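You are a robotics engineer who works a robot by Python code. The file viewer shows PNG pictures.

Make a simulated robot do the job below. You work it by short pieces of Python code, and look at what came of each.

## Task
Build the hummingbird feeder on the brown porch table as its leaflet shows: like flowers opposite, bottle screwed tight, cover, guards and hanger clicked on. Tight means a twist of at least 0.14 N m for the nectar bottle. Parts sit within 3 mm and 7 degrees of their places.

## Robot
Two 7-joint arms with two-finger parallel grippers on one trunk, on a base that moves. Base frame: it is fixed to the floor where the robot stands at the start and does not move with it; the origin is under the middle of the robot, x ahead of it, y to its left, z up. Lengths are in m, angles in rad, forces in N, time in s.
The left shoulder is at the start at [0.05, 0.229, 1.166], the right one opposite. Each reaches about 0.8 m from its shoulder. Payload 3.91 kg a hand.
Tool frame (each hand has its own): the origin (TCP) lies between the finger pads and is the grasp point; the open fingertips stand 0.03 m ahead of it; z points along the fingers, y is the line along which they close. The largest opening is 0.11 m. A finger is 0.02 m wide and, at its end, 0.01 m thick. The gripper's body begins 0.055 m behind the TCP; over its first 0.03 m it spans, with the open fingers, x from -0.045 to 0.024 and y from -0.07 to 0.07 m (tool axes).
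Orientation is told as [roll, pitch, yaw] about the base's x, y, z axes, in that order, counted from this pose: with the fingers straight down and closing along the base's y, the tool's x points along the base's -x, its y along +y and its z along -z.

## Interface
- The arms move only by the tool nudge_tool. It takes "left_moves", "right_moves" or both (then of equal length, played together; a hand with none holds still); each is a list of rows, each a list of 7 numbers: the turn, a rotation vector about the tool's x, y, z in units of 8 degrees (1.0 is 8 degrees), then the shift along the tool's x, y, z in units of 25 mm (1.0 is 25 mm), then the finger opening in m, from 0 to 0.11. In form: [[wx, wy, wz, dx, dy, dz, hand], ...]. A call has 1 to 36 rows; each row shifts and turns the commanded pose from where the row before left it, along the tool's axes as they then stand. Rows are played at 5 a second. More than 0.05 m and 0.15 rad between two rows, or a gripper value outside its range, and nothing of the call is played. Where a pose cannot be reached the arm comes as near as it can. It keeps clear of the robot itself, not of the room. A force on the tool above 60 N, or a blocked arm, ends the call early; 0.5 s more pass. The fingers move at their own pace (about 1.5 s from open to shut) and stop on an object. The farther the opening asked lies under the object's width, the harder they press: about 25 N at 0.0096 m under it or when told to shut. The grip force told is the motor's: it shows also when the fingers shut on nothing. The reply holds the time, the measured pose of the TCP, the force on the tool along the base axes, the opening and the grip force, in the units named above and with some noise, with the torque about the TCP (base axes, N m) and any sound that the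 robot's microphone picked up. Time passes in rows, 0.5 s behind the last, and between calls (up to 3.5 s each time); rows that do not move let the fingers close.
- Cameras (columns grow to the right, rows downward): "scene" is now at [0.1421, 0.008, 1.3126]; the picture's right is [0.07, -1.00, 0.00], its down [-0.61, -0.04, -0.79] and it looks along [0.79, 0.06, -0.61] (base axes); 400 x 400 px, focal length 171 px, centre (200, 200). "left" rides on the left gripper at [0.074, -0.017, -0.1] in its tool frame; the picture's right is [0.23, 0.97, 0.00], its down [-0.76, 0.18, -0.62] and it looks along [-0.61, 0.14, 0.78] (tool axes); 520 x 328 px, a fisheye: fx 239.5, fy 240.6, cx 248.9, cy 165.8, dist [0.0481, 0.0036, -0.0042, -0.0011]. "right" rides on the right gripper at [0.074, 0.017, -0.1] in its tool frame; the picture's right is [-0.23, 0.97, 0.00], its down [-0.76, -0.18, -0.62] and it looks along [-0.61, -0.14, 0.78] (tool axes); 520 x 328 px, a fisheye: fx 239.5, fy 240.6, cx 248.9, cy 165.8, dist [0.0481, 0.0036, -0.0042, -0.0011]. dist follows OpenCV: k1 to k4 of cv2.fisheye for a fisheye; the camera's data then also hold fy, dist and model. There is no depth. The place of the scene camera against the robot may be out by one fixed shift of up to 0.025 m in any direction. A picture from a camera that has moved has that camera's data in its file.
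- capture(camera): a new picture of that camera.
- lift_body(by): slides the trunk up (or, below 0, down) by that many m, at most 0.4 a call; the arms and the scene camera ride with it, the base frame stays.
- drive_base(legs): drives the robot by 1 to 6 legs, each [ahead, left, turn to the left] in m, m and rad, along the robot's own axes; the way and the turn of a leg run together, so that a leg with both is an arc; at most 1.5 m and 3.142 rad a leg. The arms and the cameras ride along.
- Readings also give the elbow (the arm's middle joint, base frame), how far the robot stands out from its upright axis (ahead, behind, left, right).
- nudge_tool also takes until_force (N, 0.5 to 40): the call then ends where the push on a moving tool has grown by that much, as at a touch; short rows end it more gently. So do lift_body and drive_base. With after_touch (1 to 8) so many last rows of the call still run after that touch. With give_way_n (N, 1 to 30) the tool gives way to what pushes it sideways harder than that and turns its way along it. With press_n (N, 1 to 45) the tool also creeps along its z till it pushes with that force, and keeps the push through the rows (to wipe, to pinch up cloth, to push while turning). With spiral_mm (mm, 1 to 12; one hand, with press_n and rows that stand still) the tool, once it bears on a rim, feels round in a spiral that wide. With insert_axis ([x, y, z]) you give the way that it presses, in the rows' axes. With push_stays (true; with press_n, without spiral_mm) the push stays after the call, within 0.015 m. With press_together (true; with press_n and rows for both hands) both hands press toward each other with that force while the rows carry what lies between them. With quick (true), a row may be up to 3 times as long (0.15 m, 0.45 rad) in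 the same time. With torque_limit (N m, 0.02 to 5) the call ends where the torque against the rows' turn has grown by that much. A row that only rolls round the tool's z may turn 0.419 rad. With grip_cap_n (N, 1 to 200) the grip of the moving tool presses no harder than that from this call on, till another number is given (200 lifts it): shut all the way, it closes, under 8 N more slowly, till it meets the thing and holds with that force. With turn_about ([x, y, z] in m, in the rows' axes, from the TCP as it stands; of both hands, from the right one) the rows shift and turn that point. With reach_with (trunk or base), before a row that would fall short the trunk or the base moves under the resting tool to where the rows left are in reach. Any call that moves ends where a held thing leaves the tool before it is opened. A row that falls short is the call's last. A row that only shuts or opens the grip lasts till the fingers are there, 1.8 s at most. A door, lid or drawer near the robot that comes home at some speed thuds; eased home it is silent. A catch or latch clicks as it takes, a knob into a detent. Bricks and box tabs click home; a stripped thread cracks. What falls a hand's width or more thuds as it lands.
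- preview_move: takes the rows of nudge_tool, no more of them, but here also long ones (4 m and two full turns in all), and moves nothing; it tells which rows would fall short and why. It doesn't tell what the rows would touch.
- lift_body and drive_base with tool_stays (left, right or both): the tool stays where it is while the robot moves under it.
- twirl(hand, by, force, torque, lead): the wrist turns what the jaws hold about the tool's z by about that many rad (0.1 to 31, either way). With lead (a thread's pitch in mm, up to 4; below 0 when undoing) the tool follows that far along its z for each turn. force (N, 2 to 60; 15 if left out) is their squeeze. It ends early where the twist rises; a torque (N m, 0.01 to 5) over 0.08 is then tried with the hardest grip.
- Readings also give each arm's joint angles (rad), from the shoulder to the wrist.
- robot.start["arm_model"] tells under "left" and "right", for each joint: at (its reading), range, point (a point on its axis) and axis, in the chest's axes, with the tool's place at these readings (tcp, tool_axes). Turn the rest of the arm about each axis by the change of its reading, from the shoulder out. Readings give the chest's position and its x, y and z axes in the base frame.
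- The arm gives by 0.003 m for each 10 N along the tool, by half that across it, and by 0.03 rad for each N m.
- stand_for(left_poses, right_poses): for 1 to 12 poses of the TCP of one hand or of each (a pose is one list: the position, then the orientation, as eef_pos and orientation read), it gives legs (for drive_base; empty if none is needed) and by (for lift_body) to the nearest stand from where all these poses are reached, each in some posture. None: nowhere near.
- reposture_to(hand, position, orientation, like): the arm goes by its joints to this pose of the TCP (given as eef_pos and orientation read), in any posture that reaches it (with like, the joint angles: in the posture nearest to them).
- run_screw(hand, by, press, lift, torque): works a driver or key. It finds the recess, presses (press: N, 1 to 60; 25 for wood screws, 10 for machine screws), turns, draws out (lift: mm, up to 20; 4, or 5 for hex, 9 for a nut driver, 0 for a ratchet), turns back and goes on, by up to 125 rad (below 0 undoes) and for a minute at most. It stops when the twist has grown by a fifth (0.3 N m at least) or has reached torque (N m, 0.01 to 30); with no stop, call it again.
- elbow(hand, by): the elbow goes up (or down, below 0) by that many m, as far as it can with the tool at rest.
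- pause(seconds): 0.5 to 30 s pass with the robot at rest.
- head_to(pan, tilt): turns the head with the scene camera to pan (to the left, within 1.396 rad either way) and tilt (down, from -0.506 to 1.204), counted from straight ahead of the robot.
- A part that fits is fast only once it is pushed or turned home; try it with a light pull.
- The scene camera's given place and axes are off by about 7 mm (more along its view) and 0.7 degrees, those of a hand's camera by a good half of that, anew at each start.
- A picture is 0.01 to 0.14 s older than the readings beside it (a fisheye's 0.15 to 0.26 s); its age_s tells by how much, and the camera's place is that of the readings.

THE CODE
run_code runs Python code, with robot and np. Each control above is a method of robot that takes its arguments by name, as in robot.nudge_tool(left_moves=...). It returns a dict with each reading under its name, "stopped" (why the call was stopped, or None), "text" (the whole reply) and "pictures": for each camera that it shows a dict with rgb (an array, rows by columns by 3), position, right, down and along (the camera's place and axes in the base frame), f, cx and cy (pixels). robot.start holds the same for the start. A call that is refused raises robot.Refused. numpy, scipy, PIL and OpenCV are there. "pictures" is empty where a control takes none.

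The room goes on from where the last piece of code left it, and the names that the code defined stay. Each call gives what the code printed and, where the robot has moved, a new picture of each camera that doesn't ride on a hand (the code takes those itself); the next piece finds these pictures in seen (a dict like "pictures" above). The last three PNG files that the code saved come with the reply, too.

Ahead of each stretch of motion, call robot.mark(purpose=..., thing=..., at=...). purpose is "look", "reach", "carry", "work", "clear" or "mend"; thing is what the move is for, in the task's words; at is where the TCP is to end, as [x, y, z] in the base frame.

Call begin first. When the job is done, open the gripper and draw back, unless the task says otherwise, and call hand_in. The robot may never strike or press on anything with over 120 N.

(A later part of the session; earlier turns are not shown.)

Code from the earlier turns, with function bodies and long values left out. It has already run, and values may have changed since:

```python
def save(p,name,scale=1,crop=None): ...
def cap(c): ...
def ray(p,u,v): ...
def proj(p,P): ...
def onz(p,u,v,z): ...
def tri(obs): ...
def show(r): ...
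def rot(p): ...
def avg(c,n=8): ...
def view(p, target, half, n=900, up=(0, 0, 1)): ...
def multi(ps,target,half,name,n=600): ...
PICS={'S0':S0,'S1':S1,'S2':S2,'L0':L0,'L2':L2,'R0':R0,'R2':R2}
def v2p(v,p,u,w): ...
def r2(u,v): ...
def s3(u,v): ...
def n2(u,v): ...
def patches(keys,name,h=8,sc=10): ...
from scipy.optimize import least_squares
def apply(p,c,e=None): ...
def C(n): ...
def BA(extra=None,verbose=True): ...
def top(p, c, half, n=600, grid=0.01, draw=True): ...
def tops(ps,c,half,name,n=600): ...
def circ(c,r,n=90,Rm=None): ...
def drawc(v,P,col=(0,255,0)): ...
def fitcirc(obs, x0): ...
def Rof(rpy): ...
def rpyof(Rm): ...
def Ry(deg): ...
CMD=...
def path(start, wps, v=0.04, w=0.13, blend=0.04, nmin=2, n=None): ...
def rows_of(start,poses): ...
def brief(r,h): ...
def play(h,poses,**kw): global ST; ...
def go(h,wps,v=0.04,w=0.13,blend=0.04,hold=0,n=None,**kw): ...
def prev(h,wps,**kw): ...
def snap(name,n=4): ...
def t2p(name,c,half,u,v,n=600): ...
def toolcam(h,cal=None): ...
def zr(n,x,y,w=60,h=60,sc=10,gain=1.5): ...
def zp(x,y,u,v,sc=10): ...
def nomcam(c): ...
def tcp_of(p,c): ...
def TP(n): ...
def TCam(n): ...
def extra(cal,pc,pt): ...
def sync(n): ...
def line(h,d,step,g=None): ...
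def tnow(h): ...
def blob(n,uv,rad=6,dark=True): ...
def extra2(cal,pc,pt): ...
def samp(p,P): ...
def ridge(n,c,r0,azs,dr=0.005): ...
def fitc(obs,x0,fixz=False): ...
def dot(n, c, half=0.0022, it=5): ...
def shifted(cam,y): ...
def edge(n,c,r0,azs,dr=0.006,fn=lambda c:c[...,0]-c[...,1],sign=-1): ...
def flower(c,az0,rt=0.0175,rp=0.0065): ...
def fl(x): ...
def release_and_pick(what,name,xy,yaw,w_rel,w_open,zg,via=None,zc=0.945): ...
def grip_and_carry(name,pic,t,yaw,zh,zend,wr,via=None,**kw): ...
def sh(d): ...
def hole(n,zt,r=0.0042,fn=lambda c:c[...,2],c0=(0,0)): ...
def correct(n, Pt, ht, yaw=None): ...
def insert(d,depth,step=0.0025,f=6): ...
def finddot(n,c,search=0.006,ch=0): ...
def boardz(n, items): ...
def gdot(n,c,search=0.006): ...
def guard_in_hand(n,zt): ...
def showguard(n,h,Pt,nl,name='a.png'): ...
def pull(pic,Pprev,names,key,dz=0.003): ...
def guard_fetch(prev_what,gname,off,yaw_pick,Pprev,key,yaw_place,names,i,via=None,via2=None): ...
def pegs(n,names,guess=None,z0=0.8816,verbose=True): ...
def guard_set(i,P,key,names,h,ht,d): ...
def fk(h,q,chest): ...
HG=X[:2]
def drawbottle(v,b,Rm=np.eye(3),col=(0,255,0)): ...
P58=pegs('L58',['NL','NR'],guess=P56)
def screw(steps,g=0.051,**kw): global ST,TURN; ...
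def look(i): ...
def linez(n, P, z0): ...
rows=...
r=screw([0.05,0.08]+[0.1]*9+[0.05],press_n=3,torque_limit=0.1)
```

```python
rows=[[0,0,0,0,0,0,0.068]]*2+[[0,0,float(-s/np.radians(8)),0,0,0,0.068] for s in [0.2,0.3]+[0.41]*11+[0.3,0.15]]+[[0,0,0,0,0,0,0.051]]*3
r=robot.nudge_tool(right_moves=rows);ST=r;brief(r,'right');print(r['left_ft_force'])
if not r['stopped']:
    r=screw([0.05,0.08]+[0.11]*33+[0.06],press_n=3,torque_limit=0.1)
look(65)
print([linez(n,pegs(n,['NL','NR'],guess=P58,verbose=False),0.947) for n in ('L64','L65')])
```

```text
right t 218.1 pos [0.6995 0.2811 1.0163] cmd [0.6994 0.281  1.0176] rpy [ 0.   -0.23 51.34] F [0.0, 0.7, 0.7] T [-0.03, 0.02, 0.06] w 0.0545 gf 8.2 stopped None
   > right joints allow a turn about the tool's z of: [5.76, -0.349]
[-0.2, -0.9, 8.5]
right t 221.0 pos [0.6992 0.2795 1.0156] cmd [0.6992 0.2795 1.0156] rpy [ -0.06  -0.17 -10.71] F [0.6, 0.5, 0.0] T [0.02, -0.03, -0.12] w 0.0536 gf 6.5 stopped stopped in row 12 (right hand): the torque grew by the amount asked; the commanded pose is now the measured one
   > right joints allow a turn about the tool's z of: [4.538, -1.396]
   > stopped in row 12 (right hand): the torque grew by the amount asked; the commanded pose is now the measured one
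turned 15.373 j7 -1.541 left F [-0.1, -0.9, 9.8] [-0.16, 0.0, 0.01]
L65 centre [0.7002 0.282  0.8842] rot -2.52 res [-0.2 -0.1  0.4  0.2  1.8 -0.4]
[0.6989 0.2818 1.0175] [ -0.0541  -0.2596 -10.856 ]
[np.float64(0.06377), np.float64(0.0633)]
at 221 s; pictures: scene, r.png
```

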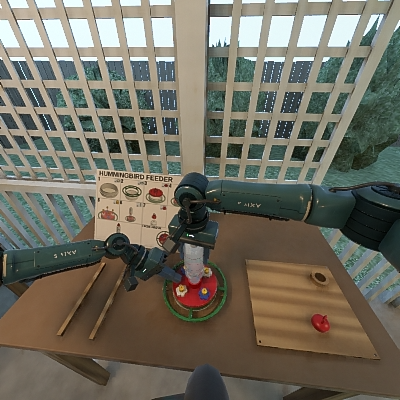

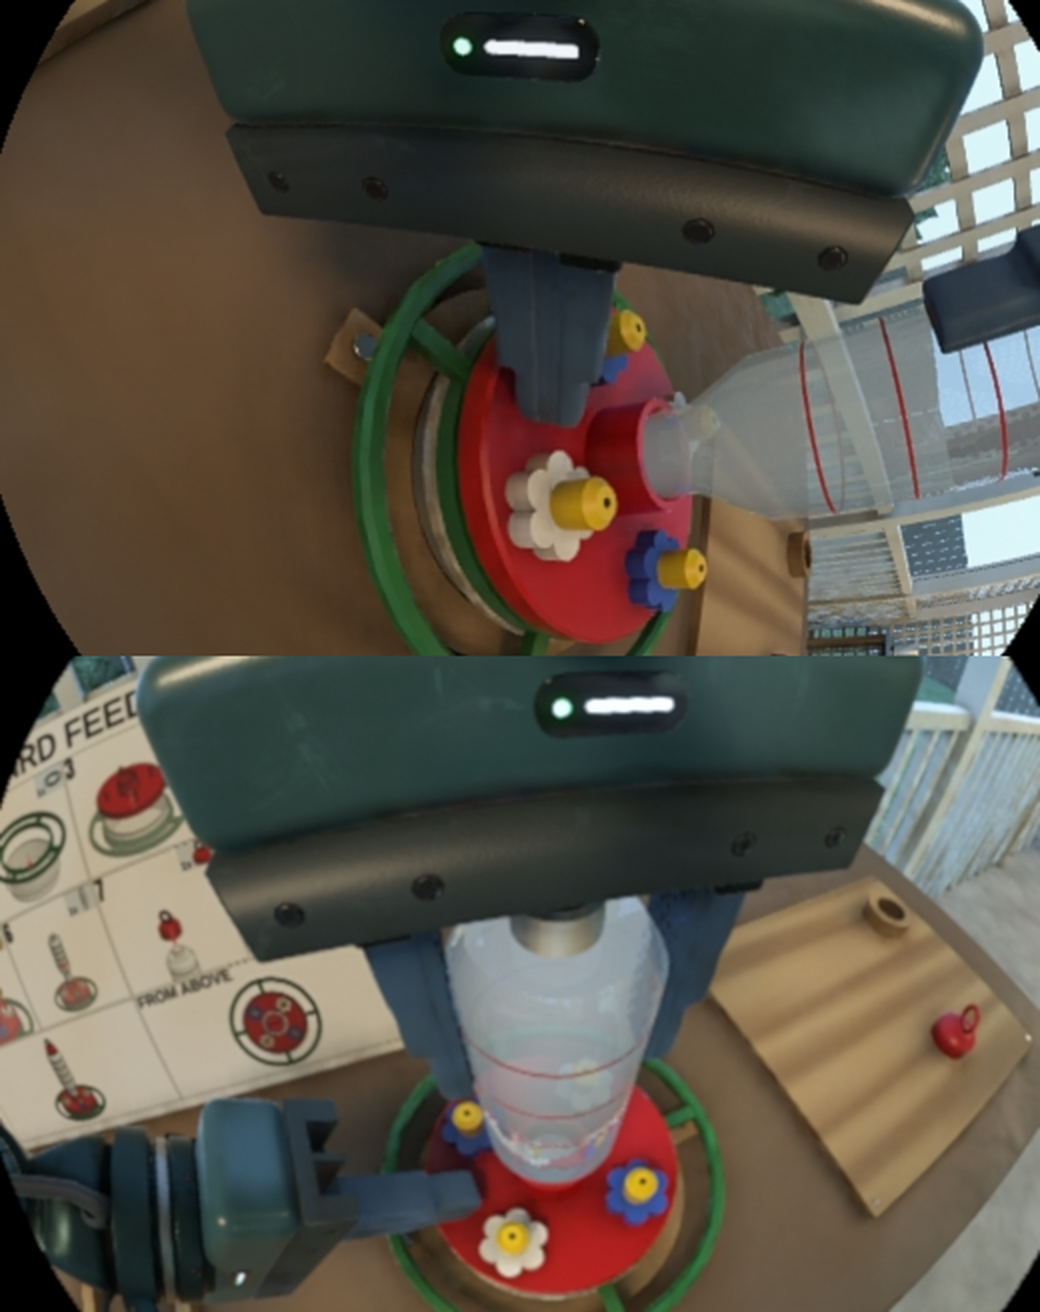

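```python
r=screw([0,0,0],g=0.047)
t0=r['right_torque'][2]
r=screw([0.008]*4+[0,0],g=0.047,torque_limit=float(max(0.1,0.28-t0)))
```

```text
right t 222.4 pos [0.6995 0.2795 1.0156] cmd [0.6995 0.2795 1.0156] rpy [ -0.06  -0.17 -10.71] F [-1.0, 0.4, -0.3] T [-0.01, 0.04, -0.03] w 0.0536 gf 14.2 stopped None
   > right joints allow a turn about the tool's z of: [4.538, -1.396]
turned 15.369 j7 -1.545 left F [-0.6, -1.4, 10.2] [-0.14, 0.0, -0.02]
right t 224.5 pos [0.7002 0.2813 1.0157] cmd [0.7002 0.2813 1.0157] rpy [ -0.06   0.11 -12.15] F [-1.4, 0.9, 0.2] T [-0.03, 0.04, 0.18] w 0.0536 gf 14.4 stopped None
   > right joints allow a turn about the tool's z of: [4.712, -1.396]
turned 15.392 j7 -1.522 left F [1.4, 0.3, 9.9] [-0.18, -0.01, -0.05]
at 225 s; pictures: scene
```

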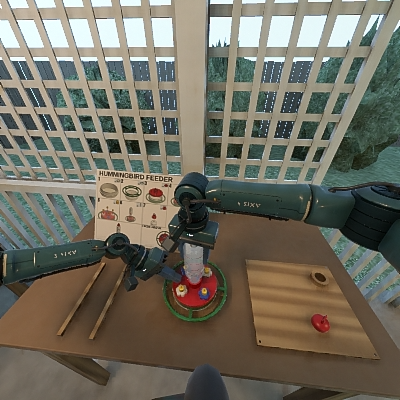

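```python
r=screw([0.006]*3+[0,0,0],g=0.047,torque_limit=0.14)
print(r['text'])
look(66)
print([linez(n,pegs(n,['NL','NR'],guess=P58,verbose=False),0.947) for n in ('L65','L66')])
```

```text
right t 225.8 pos [0.7002 0.2814 1.0157] cmd [0.7002 0.2814 1.0157] rpy [ -0.11   0.   -13.24] F [-2.2, -0.1, -0.5] T [-0.01, 0.01, 0.18] w 0.0536 gf 15.1 stopped None
   > right joints allow a turn about the tool's z of: [4.538, -1.396]
turned 15.411 j7 -1.503 left F [1.3, -0.1, 9.1] [-0.14, -0.02, 0.01]
t: 225.8
left_eef_pos: [0.6996, 0.3508, 0.892]
left_orientation: [-0.877, -0.008, -0.002]
left_ft_force: [1.3, -0.1, 9.1]
left_mean force: [0.93, -0.27, 9.26]
left_still pressing with: 10
left_torque: [-0.14, -0.02, 0.01]
left_gripper_width: 0.0
left_gripper_force: 17.6
left_joint angles: [0.951, 0.867, -1.496, 1.641, -1.103, 0.702, -2.875]
left_elbow: [0.5033, 0.6931, 1.1285]
right_eef_pos: [0.7002, 0.2814, 1.0157]
right_orientation: [-0.002, 0.0, -0.231]
right_ft_force: [-2.2, -0.1, -0.5]
right_mean force: [-2.62, 0.17, 0.12]
right_torque: [-0.01, 0.01, 0.18]
right_gripper_width: 0.0536
right_gripper_force: 15.1
right_joint angles: [1.477, 0.134, -1.604, 1.539, -1.662, 1.525, -1.503]
right_elbow: [0.6336, -0.0123, 1.2183]
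right joints allow a turn about the tool's z of: [4.538, -1.396]
trunk travel left (down, up): [-0.471, 0.032]
robot x, y, heading: [0.2739, 0.2413, -0.008]
stands out: [0.473, 0.295, 0.517, 0.303]
chest position: [0.2734, 0.2399, 1.2518]
chest axes: [[1.0, -0.0016, 0.0008], [0.0016, 1.0, 0.0001], [-0.0008, -0.0001, 1.0]]
head pan, tilt: [0.072, 0.621]
L66 centre [0.7004 0.2822 0.8844] rot -2.58 res [-0.2 -0.2  0.4  0.2  1.8 -0.6]
[0.6997 0.2826 1.0163] [ -0.1531  -0.0692 -13.2352]
[np.float64(0.0633), np.float64(0.06323)]
at 226 s; pictures: scene, r.png
```

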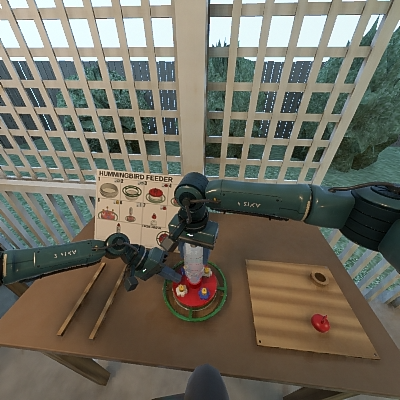

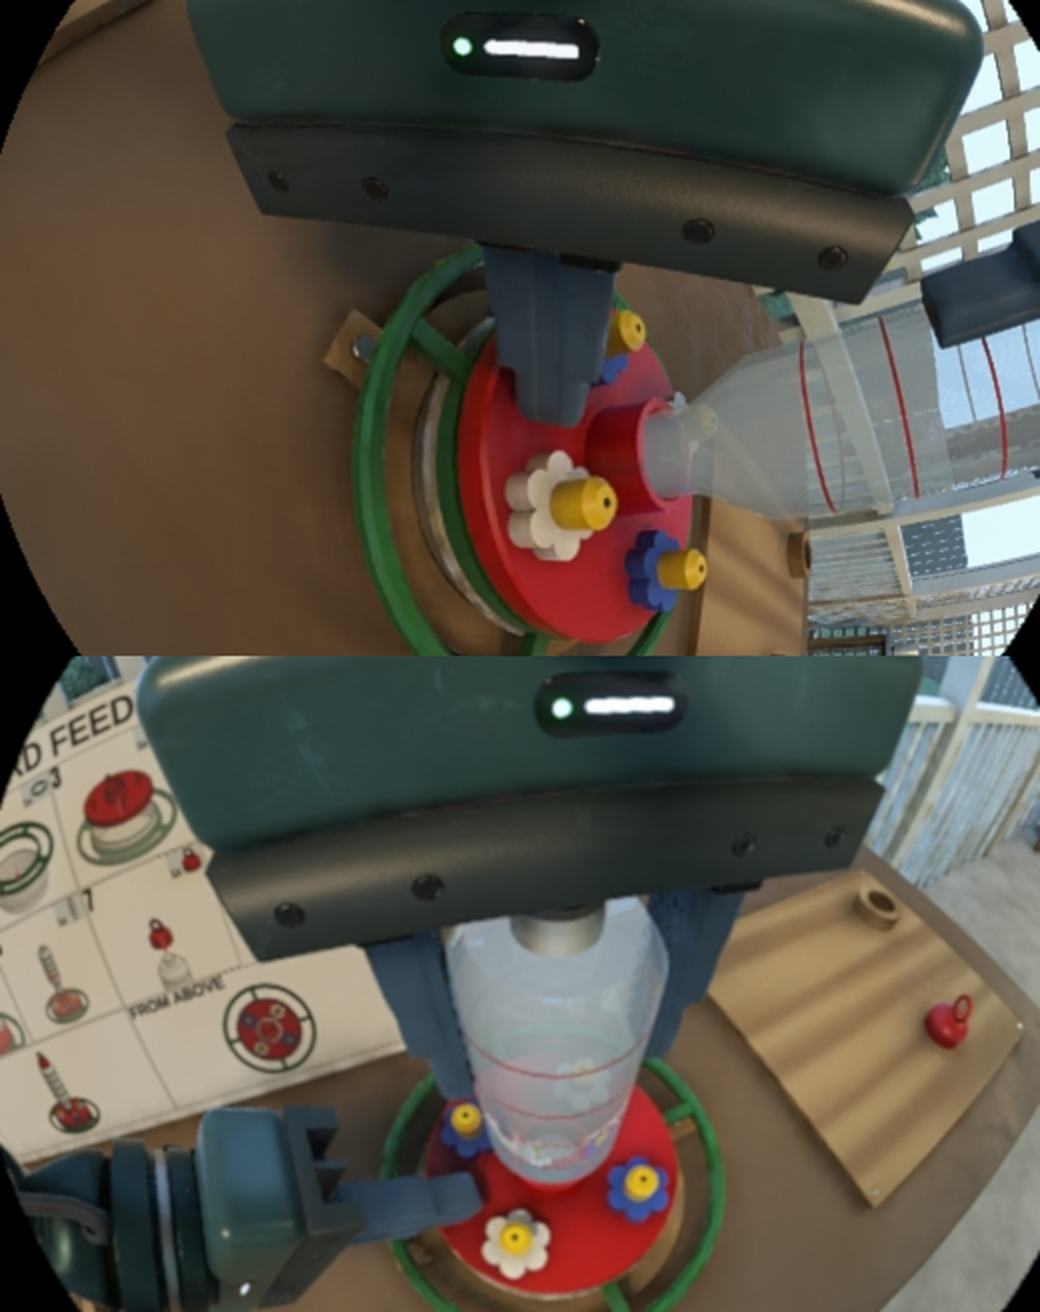

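```python
r=screw([0.02]*5+[0,0],g=0.047,torque_limit=0.12)
look(67)
print([linez(n,pegs(n,['NL','NR'],guess=P58,verbose=False),0.947) for n in ('L66','L67')])
# hanger geometry from earlier pictures
def hanger(c,az,zl=0.031,rl=0.011):
    c=np.array(c,float);a=np.radians(az);u=np.array([np.cos(a),np.sin(a),0]);t=np.linspace(0,2*np.pi,30)
    return np.vstack([circ(c,0.02,40),c+[0,0,zl]+rl*(np.outer(np.cos(t),u)+np.outer(np.sin(t),[0,0,1]))])
vs=[view(C(n),[*HG,0.848],0.035,600) for n in ('R27','R45','R48')]
for v in vs: drawc(v,hanger([*HG,0.828],0))
save(np.hstack([v['rgb'] for v in vs]),'a.png')
```

```text
right t 227.7 pos [0.7003 0.2815 1.0156] cmd [0.7003 0.2815 1.0156] rpy [ -0.29  -0.11 -18.79] F [-2.1, 1.0, -0.5] T [-0.01, 0.03, 0.19] w 0.0536 gf 15.0 stopped None
   > right joints allow a turn about the tool's z of: [4.538, -1.571]
turned 15.509 j7 -1.405 left F [1.5, -0.8, 9.1] [-0.09, -0.01, -0.03]
L67 centre [0.7005 0.2825 0.8844] rot -2.63 res [-0.2 -0.2  0.4  0.2  1.9 -0.7]
[0.7005 0.2821 1.0162] [ -0.1726  -0.0253 -18.7958]
[np.float64(0.06323), np.float64(0.06317)]
at 228 s; pictures: scene, r.png, a.png
```

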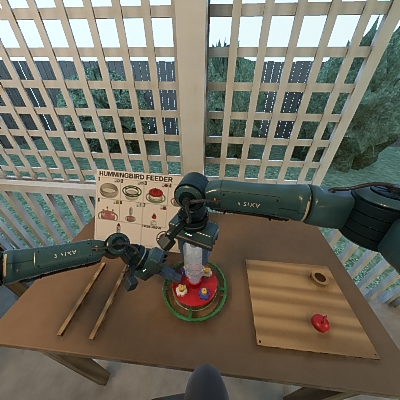

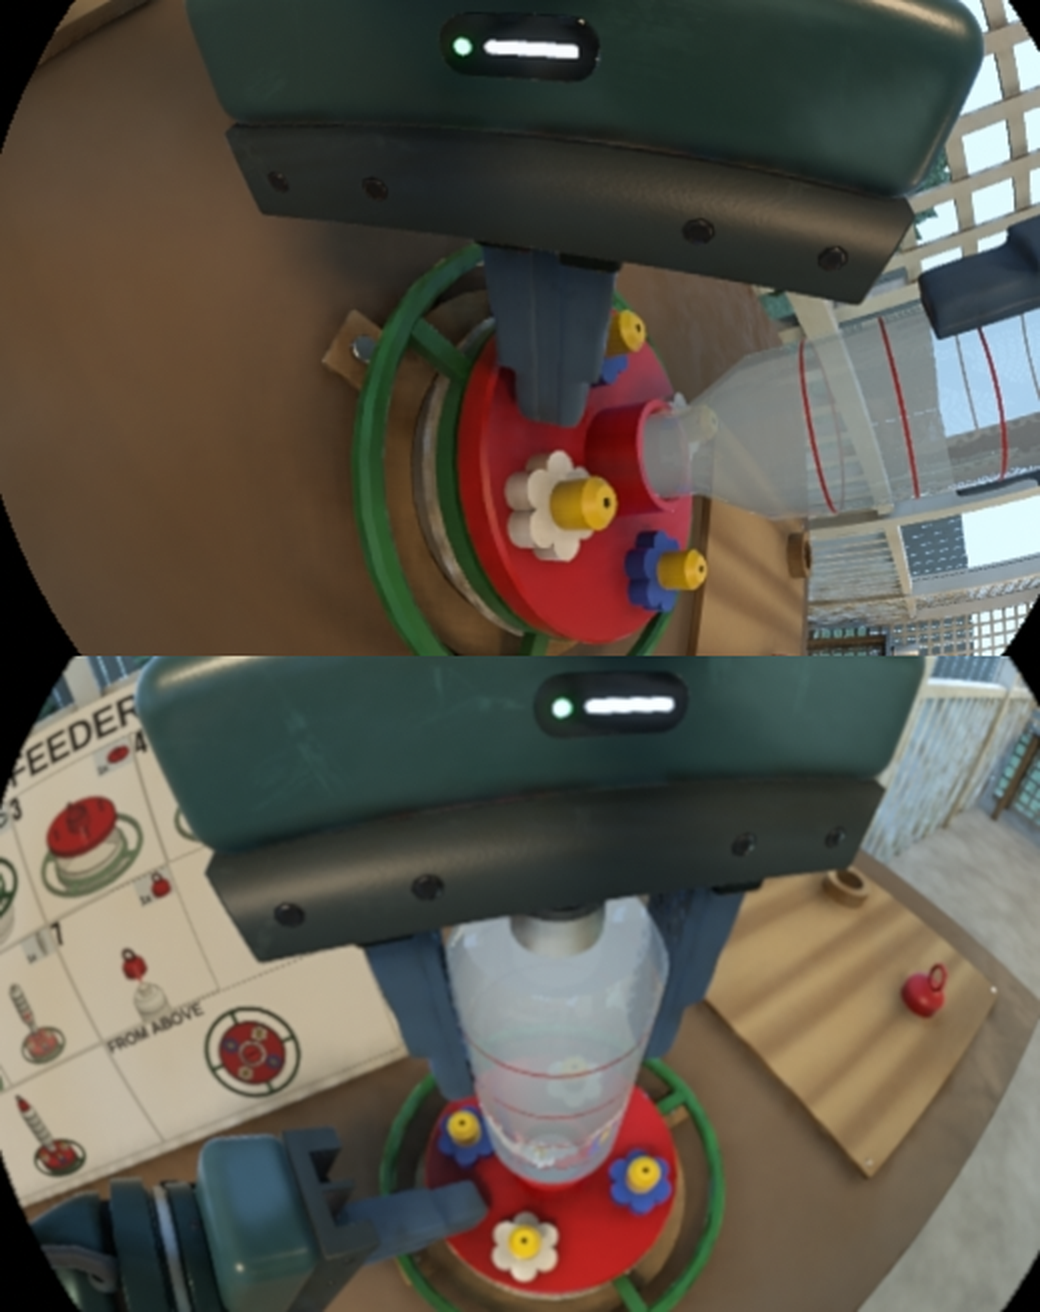

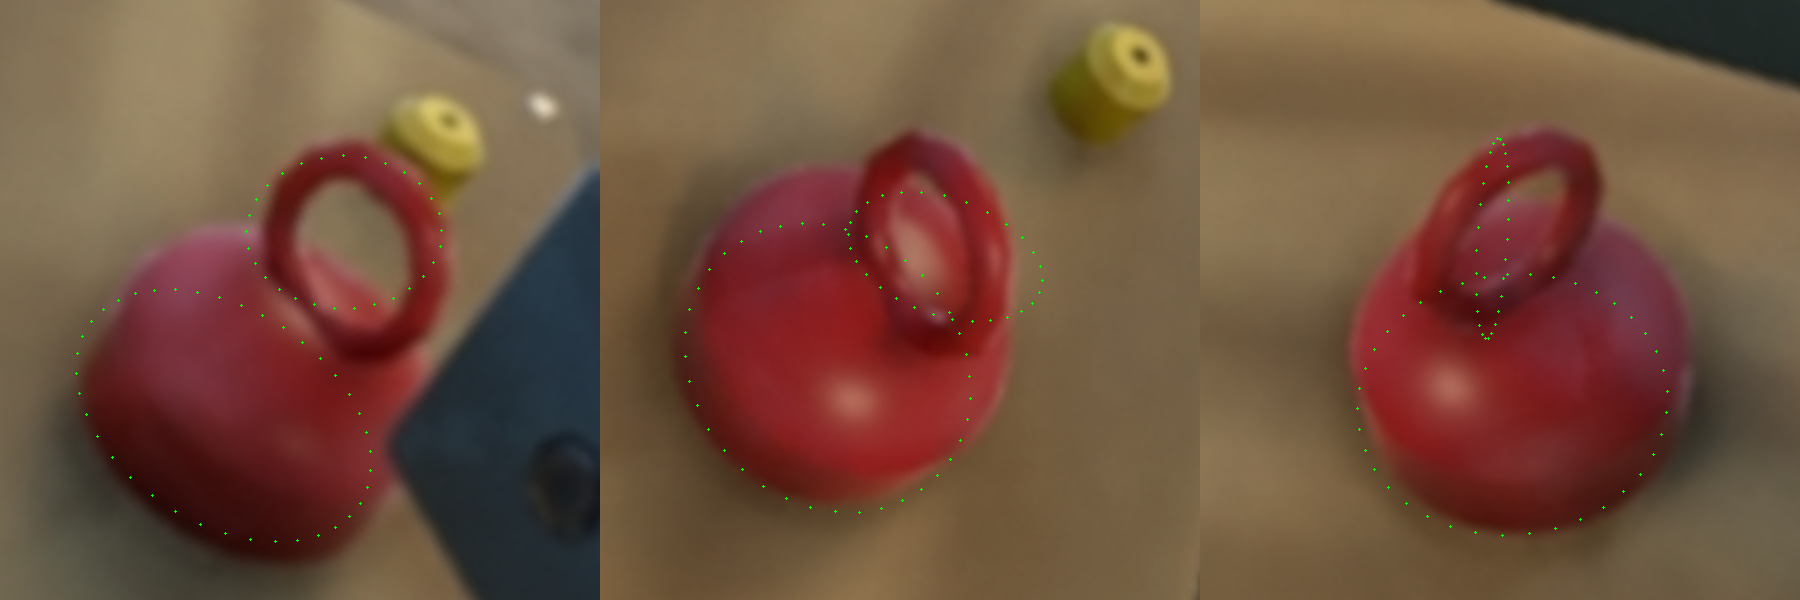

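```python
def unwrap(n,P,a0,a1,z0,z1,r_=0.0278):
    cam=C(n);c=P['C'];A,Z=np.meshgrid(np.radians(np.linspace(a0,a1,900)),np.linspace(z1,z0,500))
    col,_=samp(cam,np.stack([c[0]+r_*np.cos(A),c[1]+r_*np.sin(A),c[2]+Z],-1).reshape(-1,3))
    return np.clip(col.reshape(500,900,3),0,255).astype(np.uint8)
Ps={n:pegs(n,['NL','NR'],guess=P58,verbose=False) for n in ('L64','L65','L66','L67')}
save(np.vstack([np.hstack([unwrap(n,Ps[n],35,195,0.055,0.125) for n in row]) for row in (('L64','L65'),('L66','L67'))]),'a.png')
save(np.hstack([zr(n,215,110,125,160,6,1.3) for n in ('R65','R67')]),'b.png')
def fine(n):
    P=Ps[n];im=unwrap(n,P,70,160,0.058,0.068).astype(float);g=(im[...,0]-im[...,1]).mean(1);g=np.clip(g-np.percentile(g,60),0,None);return (g*np.linspace(0.068,0.058,500)).sum()/g.sum()
print([round(fine(n)*1000,3) for n in Ps])
```

```text
[np.float64(63.723), np.float64(63.216), np.float64(63.166), np.float64(63.113)]
at 228 s; pictures: a.png, b.png
```

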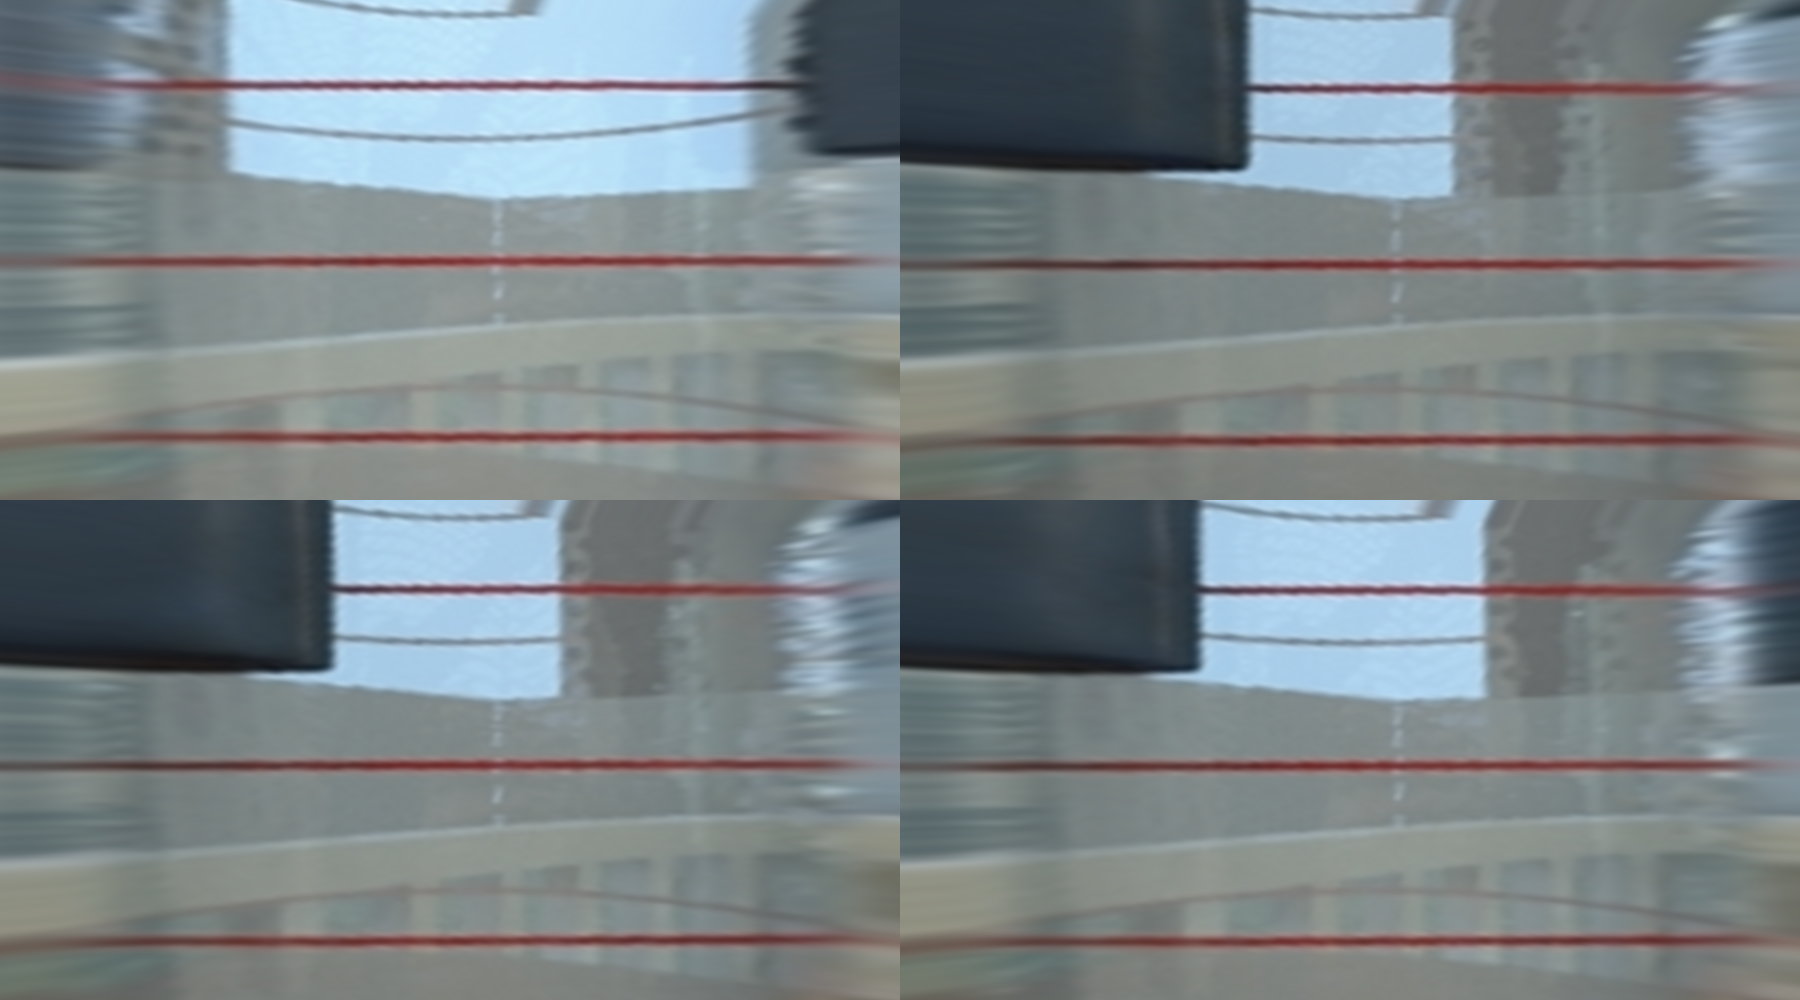

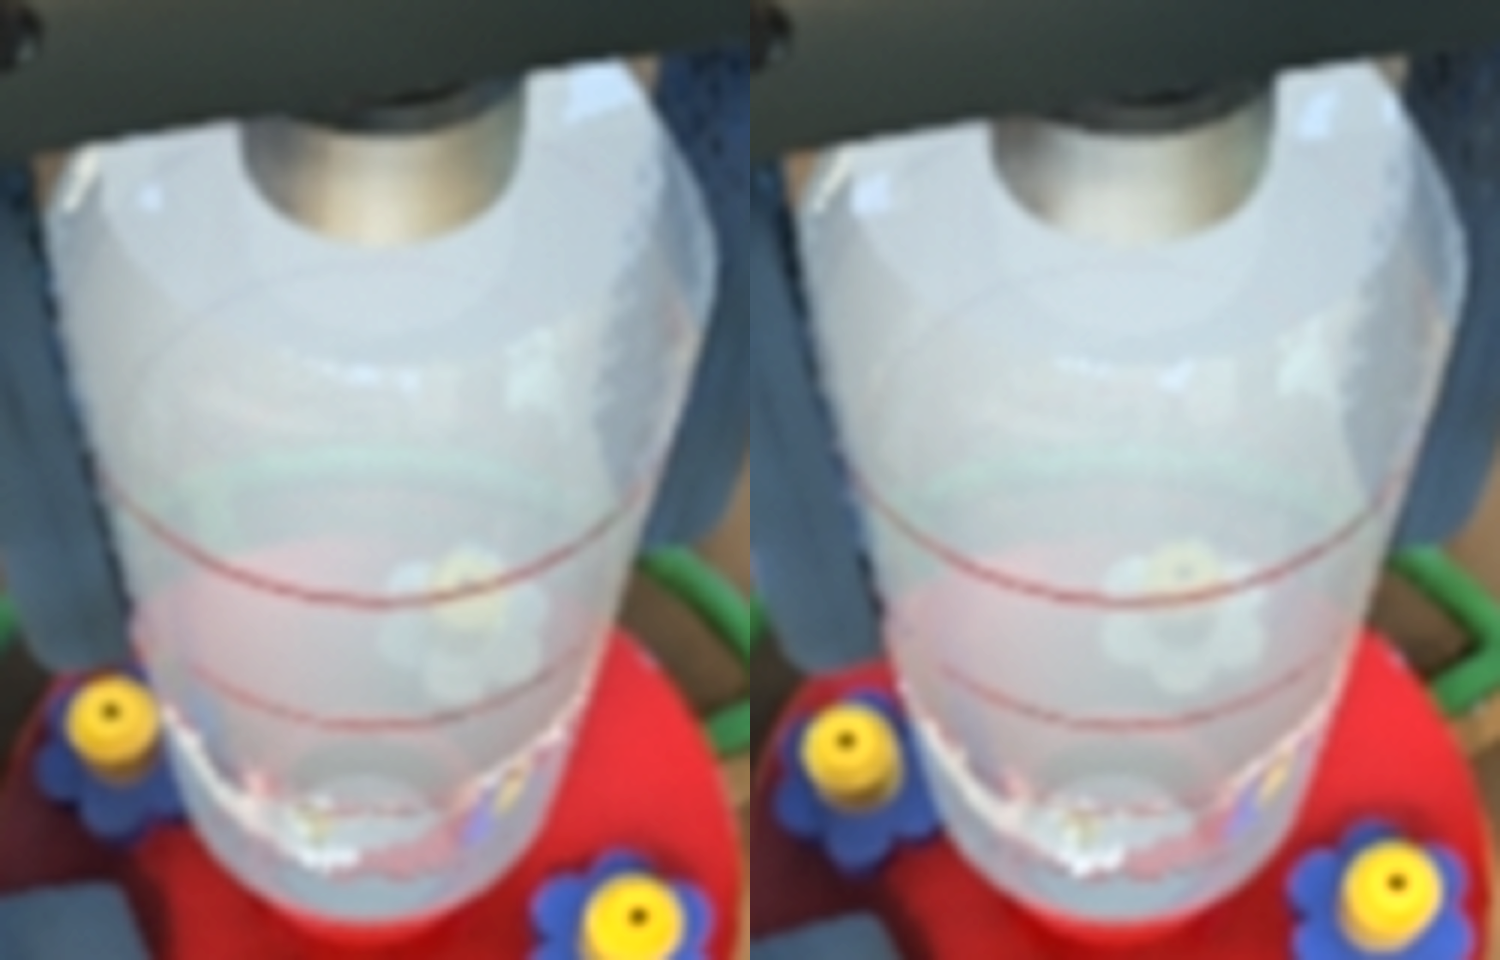

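```python
r=screw([0.03]*8+[0,0],g=0.047,torque_limit=0.09)
look(68);Ps['L68']=pegs('L68',['NL','NR'],guess=P58,verbose=False)
print([round(fine(n)*1000,3) for n in Ps])
# hanger loop fit
vs=[view(C(n),[*HG,0.848],0.035,600) for n in ('R27','R45','R48')]
lp=[[(350,160),(298,190),(279,245),(305,310),(370,343),(420,312),(432,255),(405,190)],[(315,152),(280,185),(272,230),(300,300),(355,338),(388,295),(390,245),(362,180)],[(345,148),(285,175),(245,230),(238,285),(280,308),(350,258),(382,200)]]
def f(x):
    r=[]
    for i,(v,l) in enumerate(zip(vs,lp)):
        c=x[:3]+np.r_[x[5+2*i:7+2*i],0];u=np.array([np.cos(x[3]),np.sin(x[3]),0]);t=np.linspace(0,2*np.pi,1500)
        uv=proj(v,c+x[4]*(np.outer(np.cos(t),u)+np.outer(np.sin(t),[0,0,1])))
        r+=[np.linalg.norm(uv-q,axis=1).min()/3 for q in l]
    return np.r_[r,x[5:]/0.0015]
s=min((least_squares(f,[*HG,0.859,a,0.011]+[0]*6,x_scale=[.001]*3+[.1]+[.001]*7,diff_step=None) for a in (-0.6,-0.3,0.3,0.6)),key=lambda s:s.cost);print(s.x,np.degrees(s.x[3]),s.cost)
for i,v in enumerate(vs): drawc(v,hanger([*(s.x[:2]+s.x[5+2*i:7+2*i]),0.828],np.degrees(s.x[3]),s.x[2]-0.828,s.x[4]))
save(np.hstack([v['rgb'] for v in vs]),'a.png');HF=s.x.copy()
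```

```text
right t 230.2 pos [0.7007 0.2816 1.0156] cmd [0.7007 0.2816 1.0156] rpy [ -0.23  -0.11 -27.39] F [-1.7, -0.2, -0.3] T [0.01, 0.0, -0.1] w 0.0537 gf 14.6 stopped stopped in row 7 (right hand): the torque grew by the amount asked; the commanded pose is now the measured one
   > right joints allow a turn about the tool's z of: [4.363, -1.745]
   > stopped in row 7 (right hand): the torque grew by the amount asked; the commanded pose is now the measured one
turned 15.656 j7 -1.258 left F [1.6, -0.6, 9.7] [-0.18, -0.02, 0.05]
L68 centre [0.7017 0.2828 0.8825] rot -3.08 res [ 0.1 -0.3 -0.1  0.4  0.6 -1.6]
[0.7001 0.2822 1.0172] [ -0.1327  -0.1722 -27.3502]
[np.float64(63.723), np.float64(63.216), np.float64(63.166), np.float64(63.113), np.float64(63.062)]
[ 0.6321 -0.0788  0.8582 -0.7556  0.0106 -0.0025  0.0019  0.0011 -0.0008
  0.0014 -0.0011] -43.29053185766109 7.051086332446611
at 230 s; pictures: scene, r.png, a.png
```

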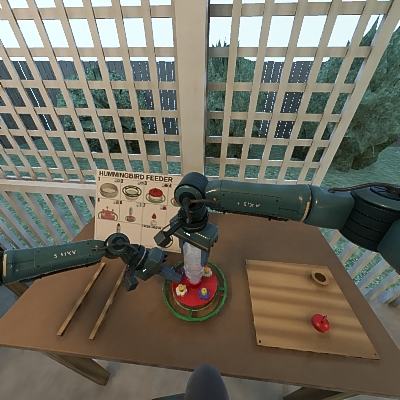

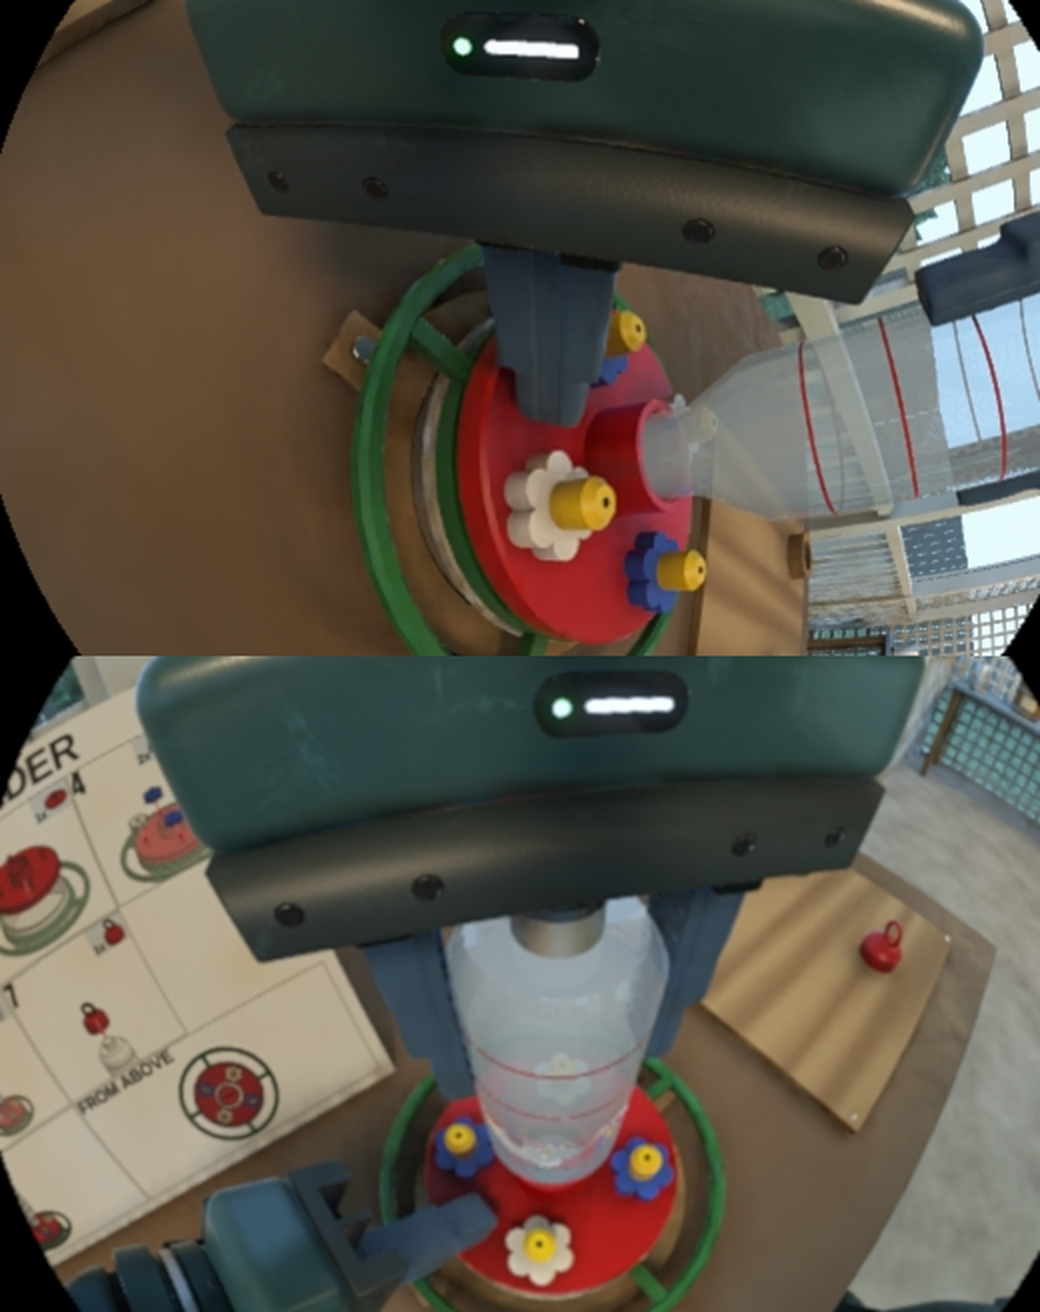

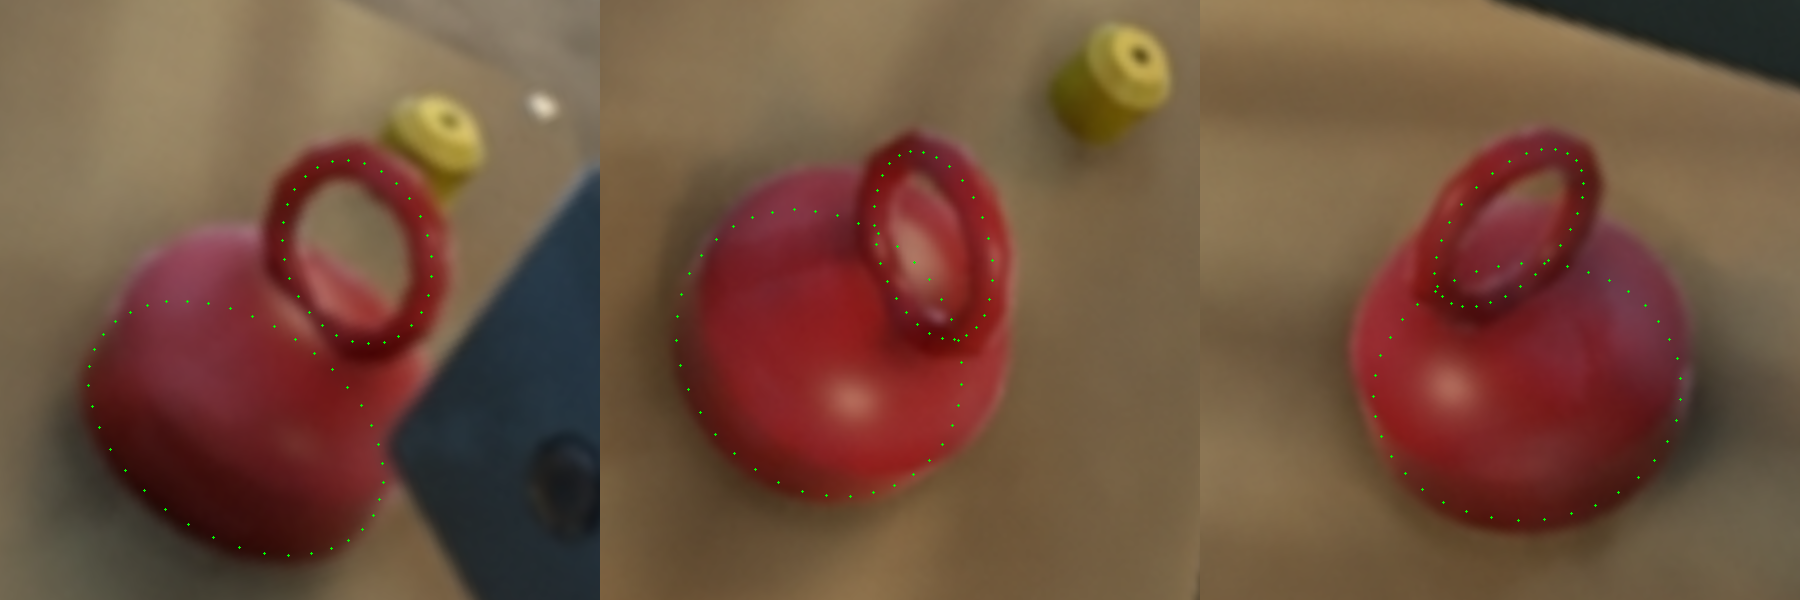

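```python
r=screw([0.012,0.012,0.008,0,0],g=0.047)
ROT=-3.2
if r['right_torque'][2]>0.19 and 'crack' not in r['text']:
    snap('R69',2);sync('R69')
    p,Rm,g=CMD['right']
    robot.mark(purpose="clear",thing="nectar bottle",at=fl([p[0],p[1],1.11]))
    play('right',[(p,Rm,0.074)]*2)
    HG=np.array([0.633,-0.0797])
    robot.mark(purpose="reach",thing="red hanger",at=fl([*HG,0.861]))
    r=go('right',[([p[0],p[1],1.125],None,None),([0.68,0.17,1.11],Ry(-33),0.066),([*HG,0.94],Ry(-43.3),0.058),([*HG,0.861],None,None)],blend=0.03,hold=2)
    print(r['left_ft_force'])
    snap('R70');snap('S70');snap('L70');p,Rt=TP('R70');print(p)
    v=view(C('R70'),[*HG,0.845],0.04,800);drawc(v,hanger([p[0],p[1],0.828],-43.3,0.0302,0.0106));save(v,'a.png')
    save(rot(PICS['L70']),'r.png',2)
```

```text
right t 231.4 pos [0.6999 0.2812 1.0156] cmd [0.6999 0.2812 1.0156] rpy [ -0.23  -0.17 -28.13] F [-2.2, 0.6, -0.4] T [0.04, 0.04, 0.34] w 0.0537 gf 15.4 stopped None
   > right joints allow a turn about the tool's z of: [4.363, -1.745]
turned 15.671 j7 -1.243 left F [1.6, -0.3, 10.0] [-0.15, -0.01, -0.06]
sync right [-0.0011  0.0018  0.0014] [ 0.0552  0.0292 -0.0553]
right t 232.4 pos [0.7011 0.2812 1.0164] cmd [0.6988 0.283  1.017 ] rpy [ -0.23  -0.17 -29.22] F [-0.1, -0.2, 0.2] T [0.01, -0.01, 0.02] w 0.0735 gf 0.2 stopped None
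   > right joints allow a turn about the tool's z of: [4.363, -1.745]
right t 236.5 pos [ 0.6288 -0.0803  0.8577] cmd [ 0.633  -0.0797  0.861 ] rpy [  0.17   0.11 -44.12] F [0.7, 0.7, 0.4] T [0.02, -0.03, 0.01] w 0.0585 gf 0.0 stopped None
   > right joints allow a turn about the tool's z of: [4.538, -1.571]
[0.3, 0.6, 9.4]
[ 0.6298 -0.0802  0.8581]
at 237 s; pictures: scene, a.png, r.png
```

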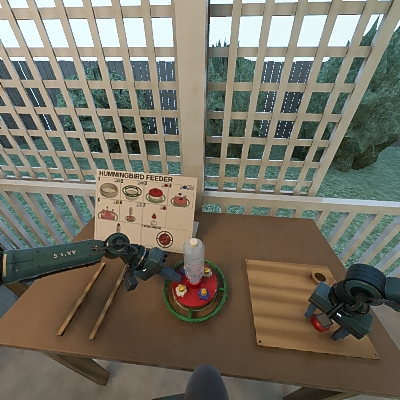

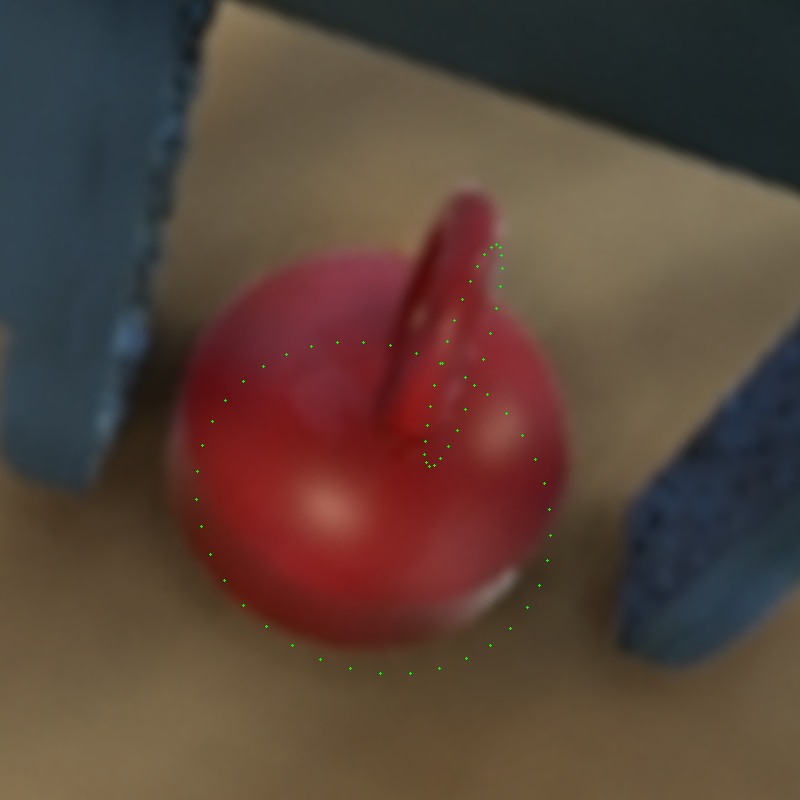

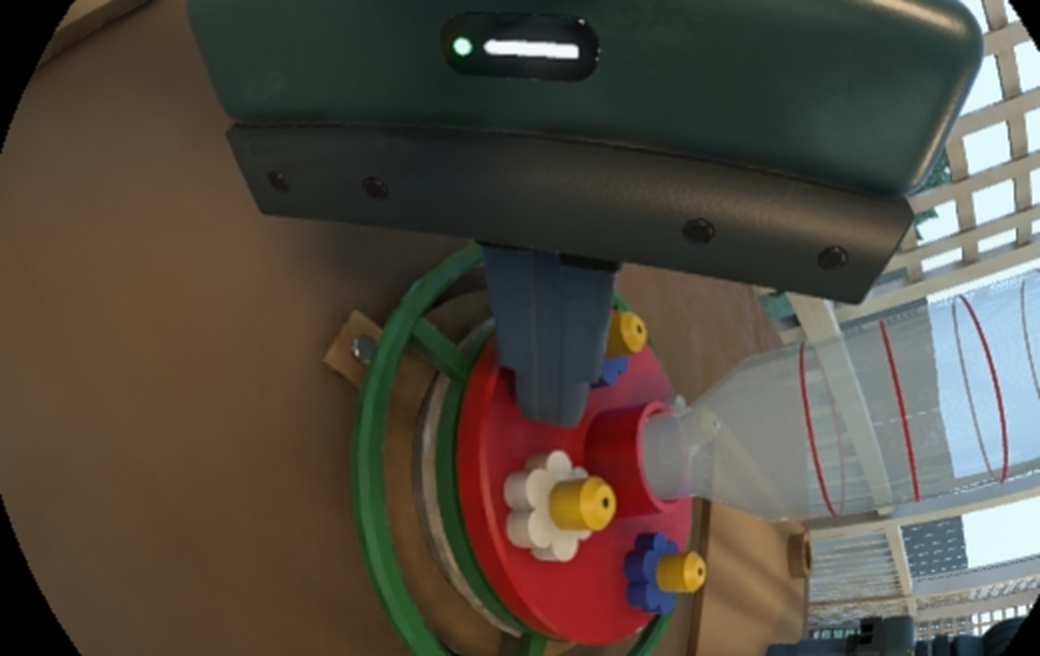

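```python
sync('R70')
P70=pegs('L70',['NL','NR'],guess=Ps['L68'])
p,Rm,g=CMD['right'];q=p+[0.003,-0.001,0.001]
r=play('right',[(q,Ry(-43.5),0.05)]+[(q,Ry(-43.5),0.0)]*3)
snap('R71');p,Rt=TP('R71');print(p,np.degrees(rpyof(Rt)))
fnr=lambda c:(c[...,0]-1.4*c[...,1])/(c.sum(-1)+30)
ob=edge('R71',[p[0],p[1],0.828],0.0205,np.arange(90,165,4),0.005,fnr)
X=np.array([onz(ob[0],u,v,0.828) for u,v in ob[1]]);T=(X-p)@Rt
hx=np.median(T[:,0]-np.sqrt(0.0205**2-(T[:,1]-0.0003)**2));print('hanger x',hx,len(T))
hh=np.array([hx,0.0003,p[2]-0.828])
v=view(C('R71'),[*HG,0.845],0.04,800);drawc(v,hanger(p+Rt@hh,-43.3,0.0302,0.0106));drawc(v,X,(0,255,255));save(v,'a.png')
if 0.036<r['right_gripper_width']<0.045 and abs(hx)<0.004:
    t=np.array([0.6985,0.2815,1.054+0.012])-Ry(-93.5)@hh
    robot.mark(purpose="carry",thing="red hanger",at=fl([t[0],t[1],1.072]))
    r=go('right',[(q+[0,0,0.06],None,None),([0.68,0.14,1.115],Ry(-85),None),([t[0],t[1],1.13],Ry(-93.5),None),(t,None,None)],blend=0.03,hold=2)
    snap('R72');snap('S72');snap('L72');p,Rt=TP('R72');print(p,np.degrees(rpyof(Rt)))
    save(rot(PICS['R72']),'r.png',2)
    vs=[view(C(n),[0.699,0.282,1.05],0.05,800) for n in ('R72','S72')]
    for v in vs: drawbottle(v,[0.6985,0.2815,0.868]);drawc(v,hanger(p+Rt@hh,-93.3,0.0302,0.0106),(0,255,255))
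    save(np.hstack([v['rgb'] for v in vs]),'b.png')
```

```text
sync right [-0.0032 -0.0005 -0.0029] [ 0.3099  0.0161 -0.8505]
L70 centre [0.7008 0.2828 0.8824] rot -3.68 res [ 0.1 -0.2 -0.   0.3  0.5 -1. ]
right t 237.6 pos [ 0.6323 -0.0817  0.86  ] cmd [ 0.6328 -0.0812  0.8591] rpy [ -0.06  -0.29 -43.54] F [0.0, 0.1, -0.2] T [-0.04, 0.01, 0.0] w 0.0411 gf 25.1 stopped None
   > right joints allow a turn about the tool's z of: [4.538, -1.396]
[ 0.6303 -0.0807  0.8609] [ -0.1367  -0.3109 -43.5433]
hanger x -0.000553016207285234 19
right t 241.3 pos [0.6962 0.2845 1.0976] cmd [0.6982 0.2821 1.0989] rpy [  0.    -0.11 -93.51] F [-0.3, 0.7, -0.3] T [0.0, 0.02, -0.01] w 0.0411 gf 25.1 stopped None
   > right joints allow a turn about the tool's z of: [3.142, -2.793]
[0.6956 0.2845 1.0976] [ -0.0919  -0.1376 -93.4948]
at 241 s; pictures: scene, a.png, r.png, b.png
```

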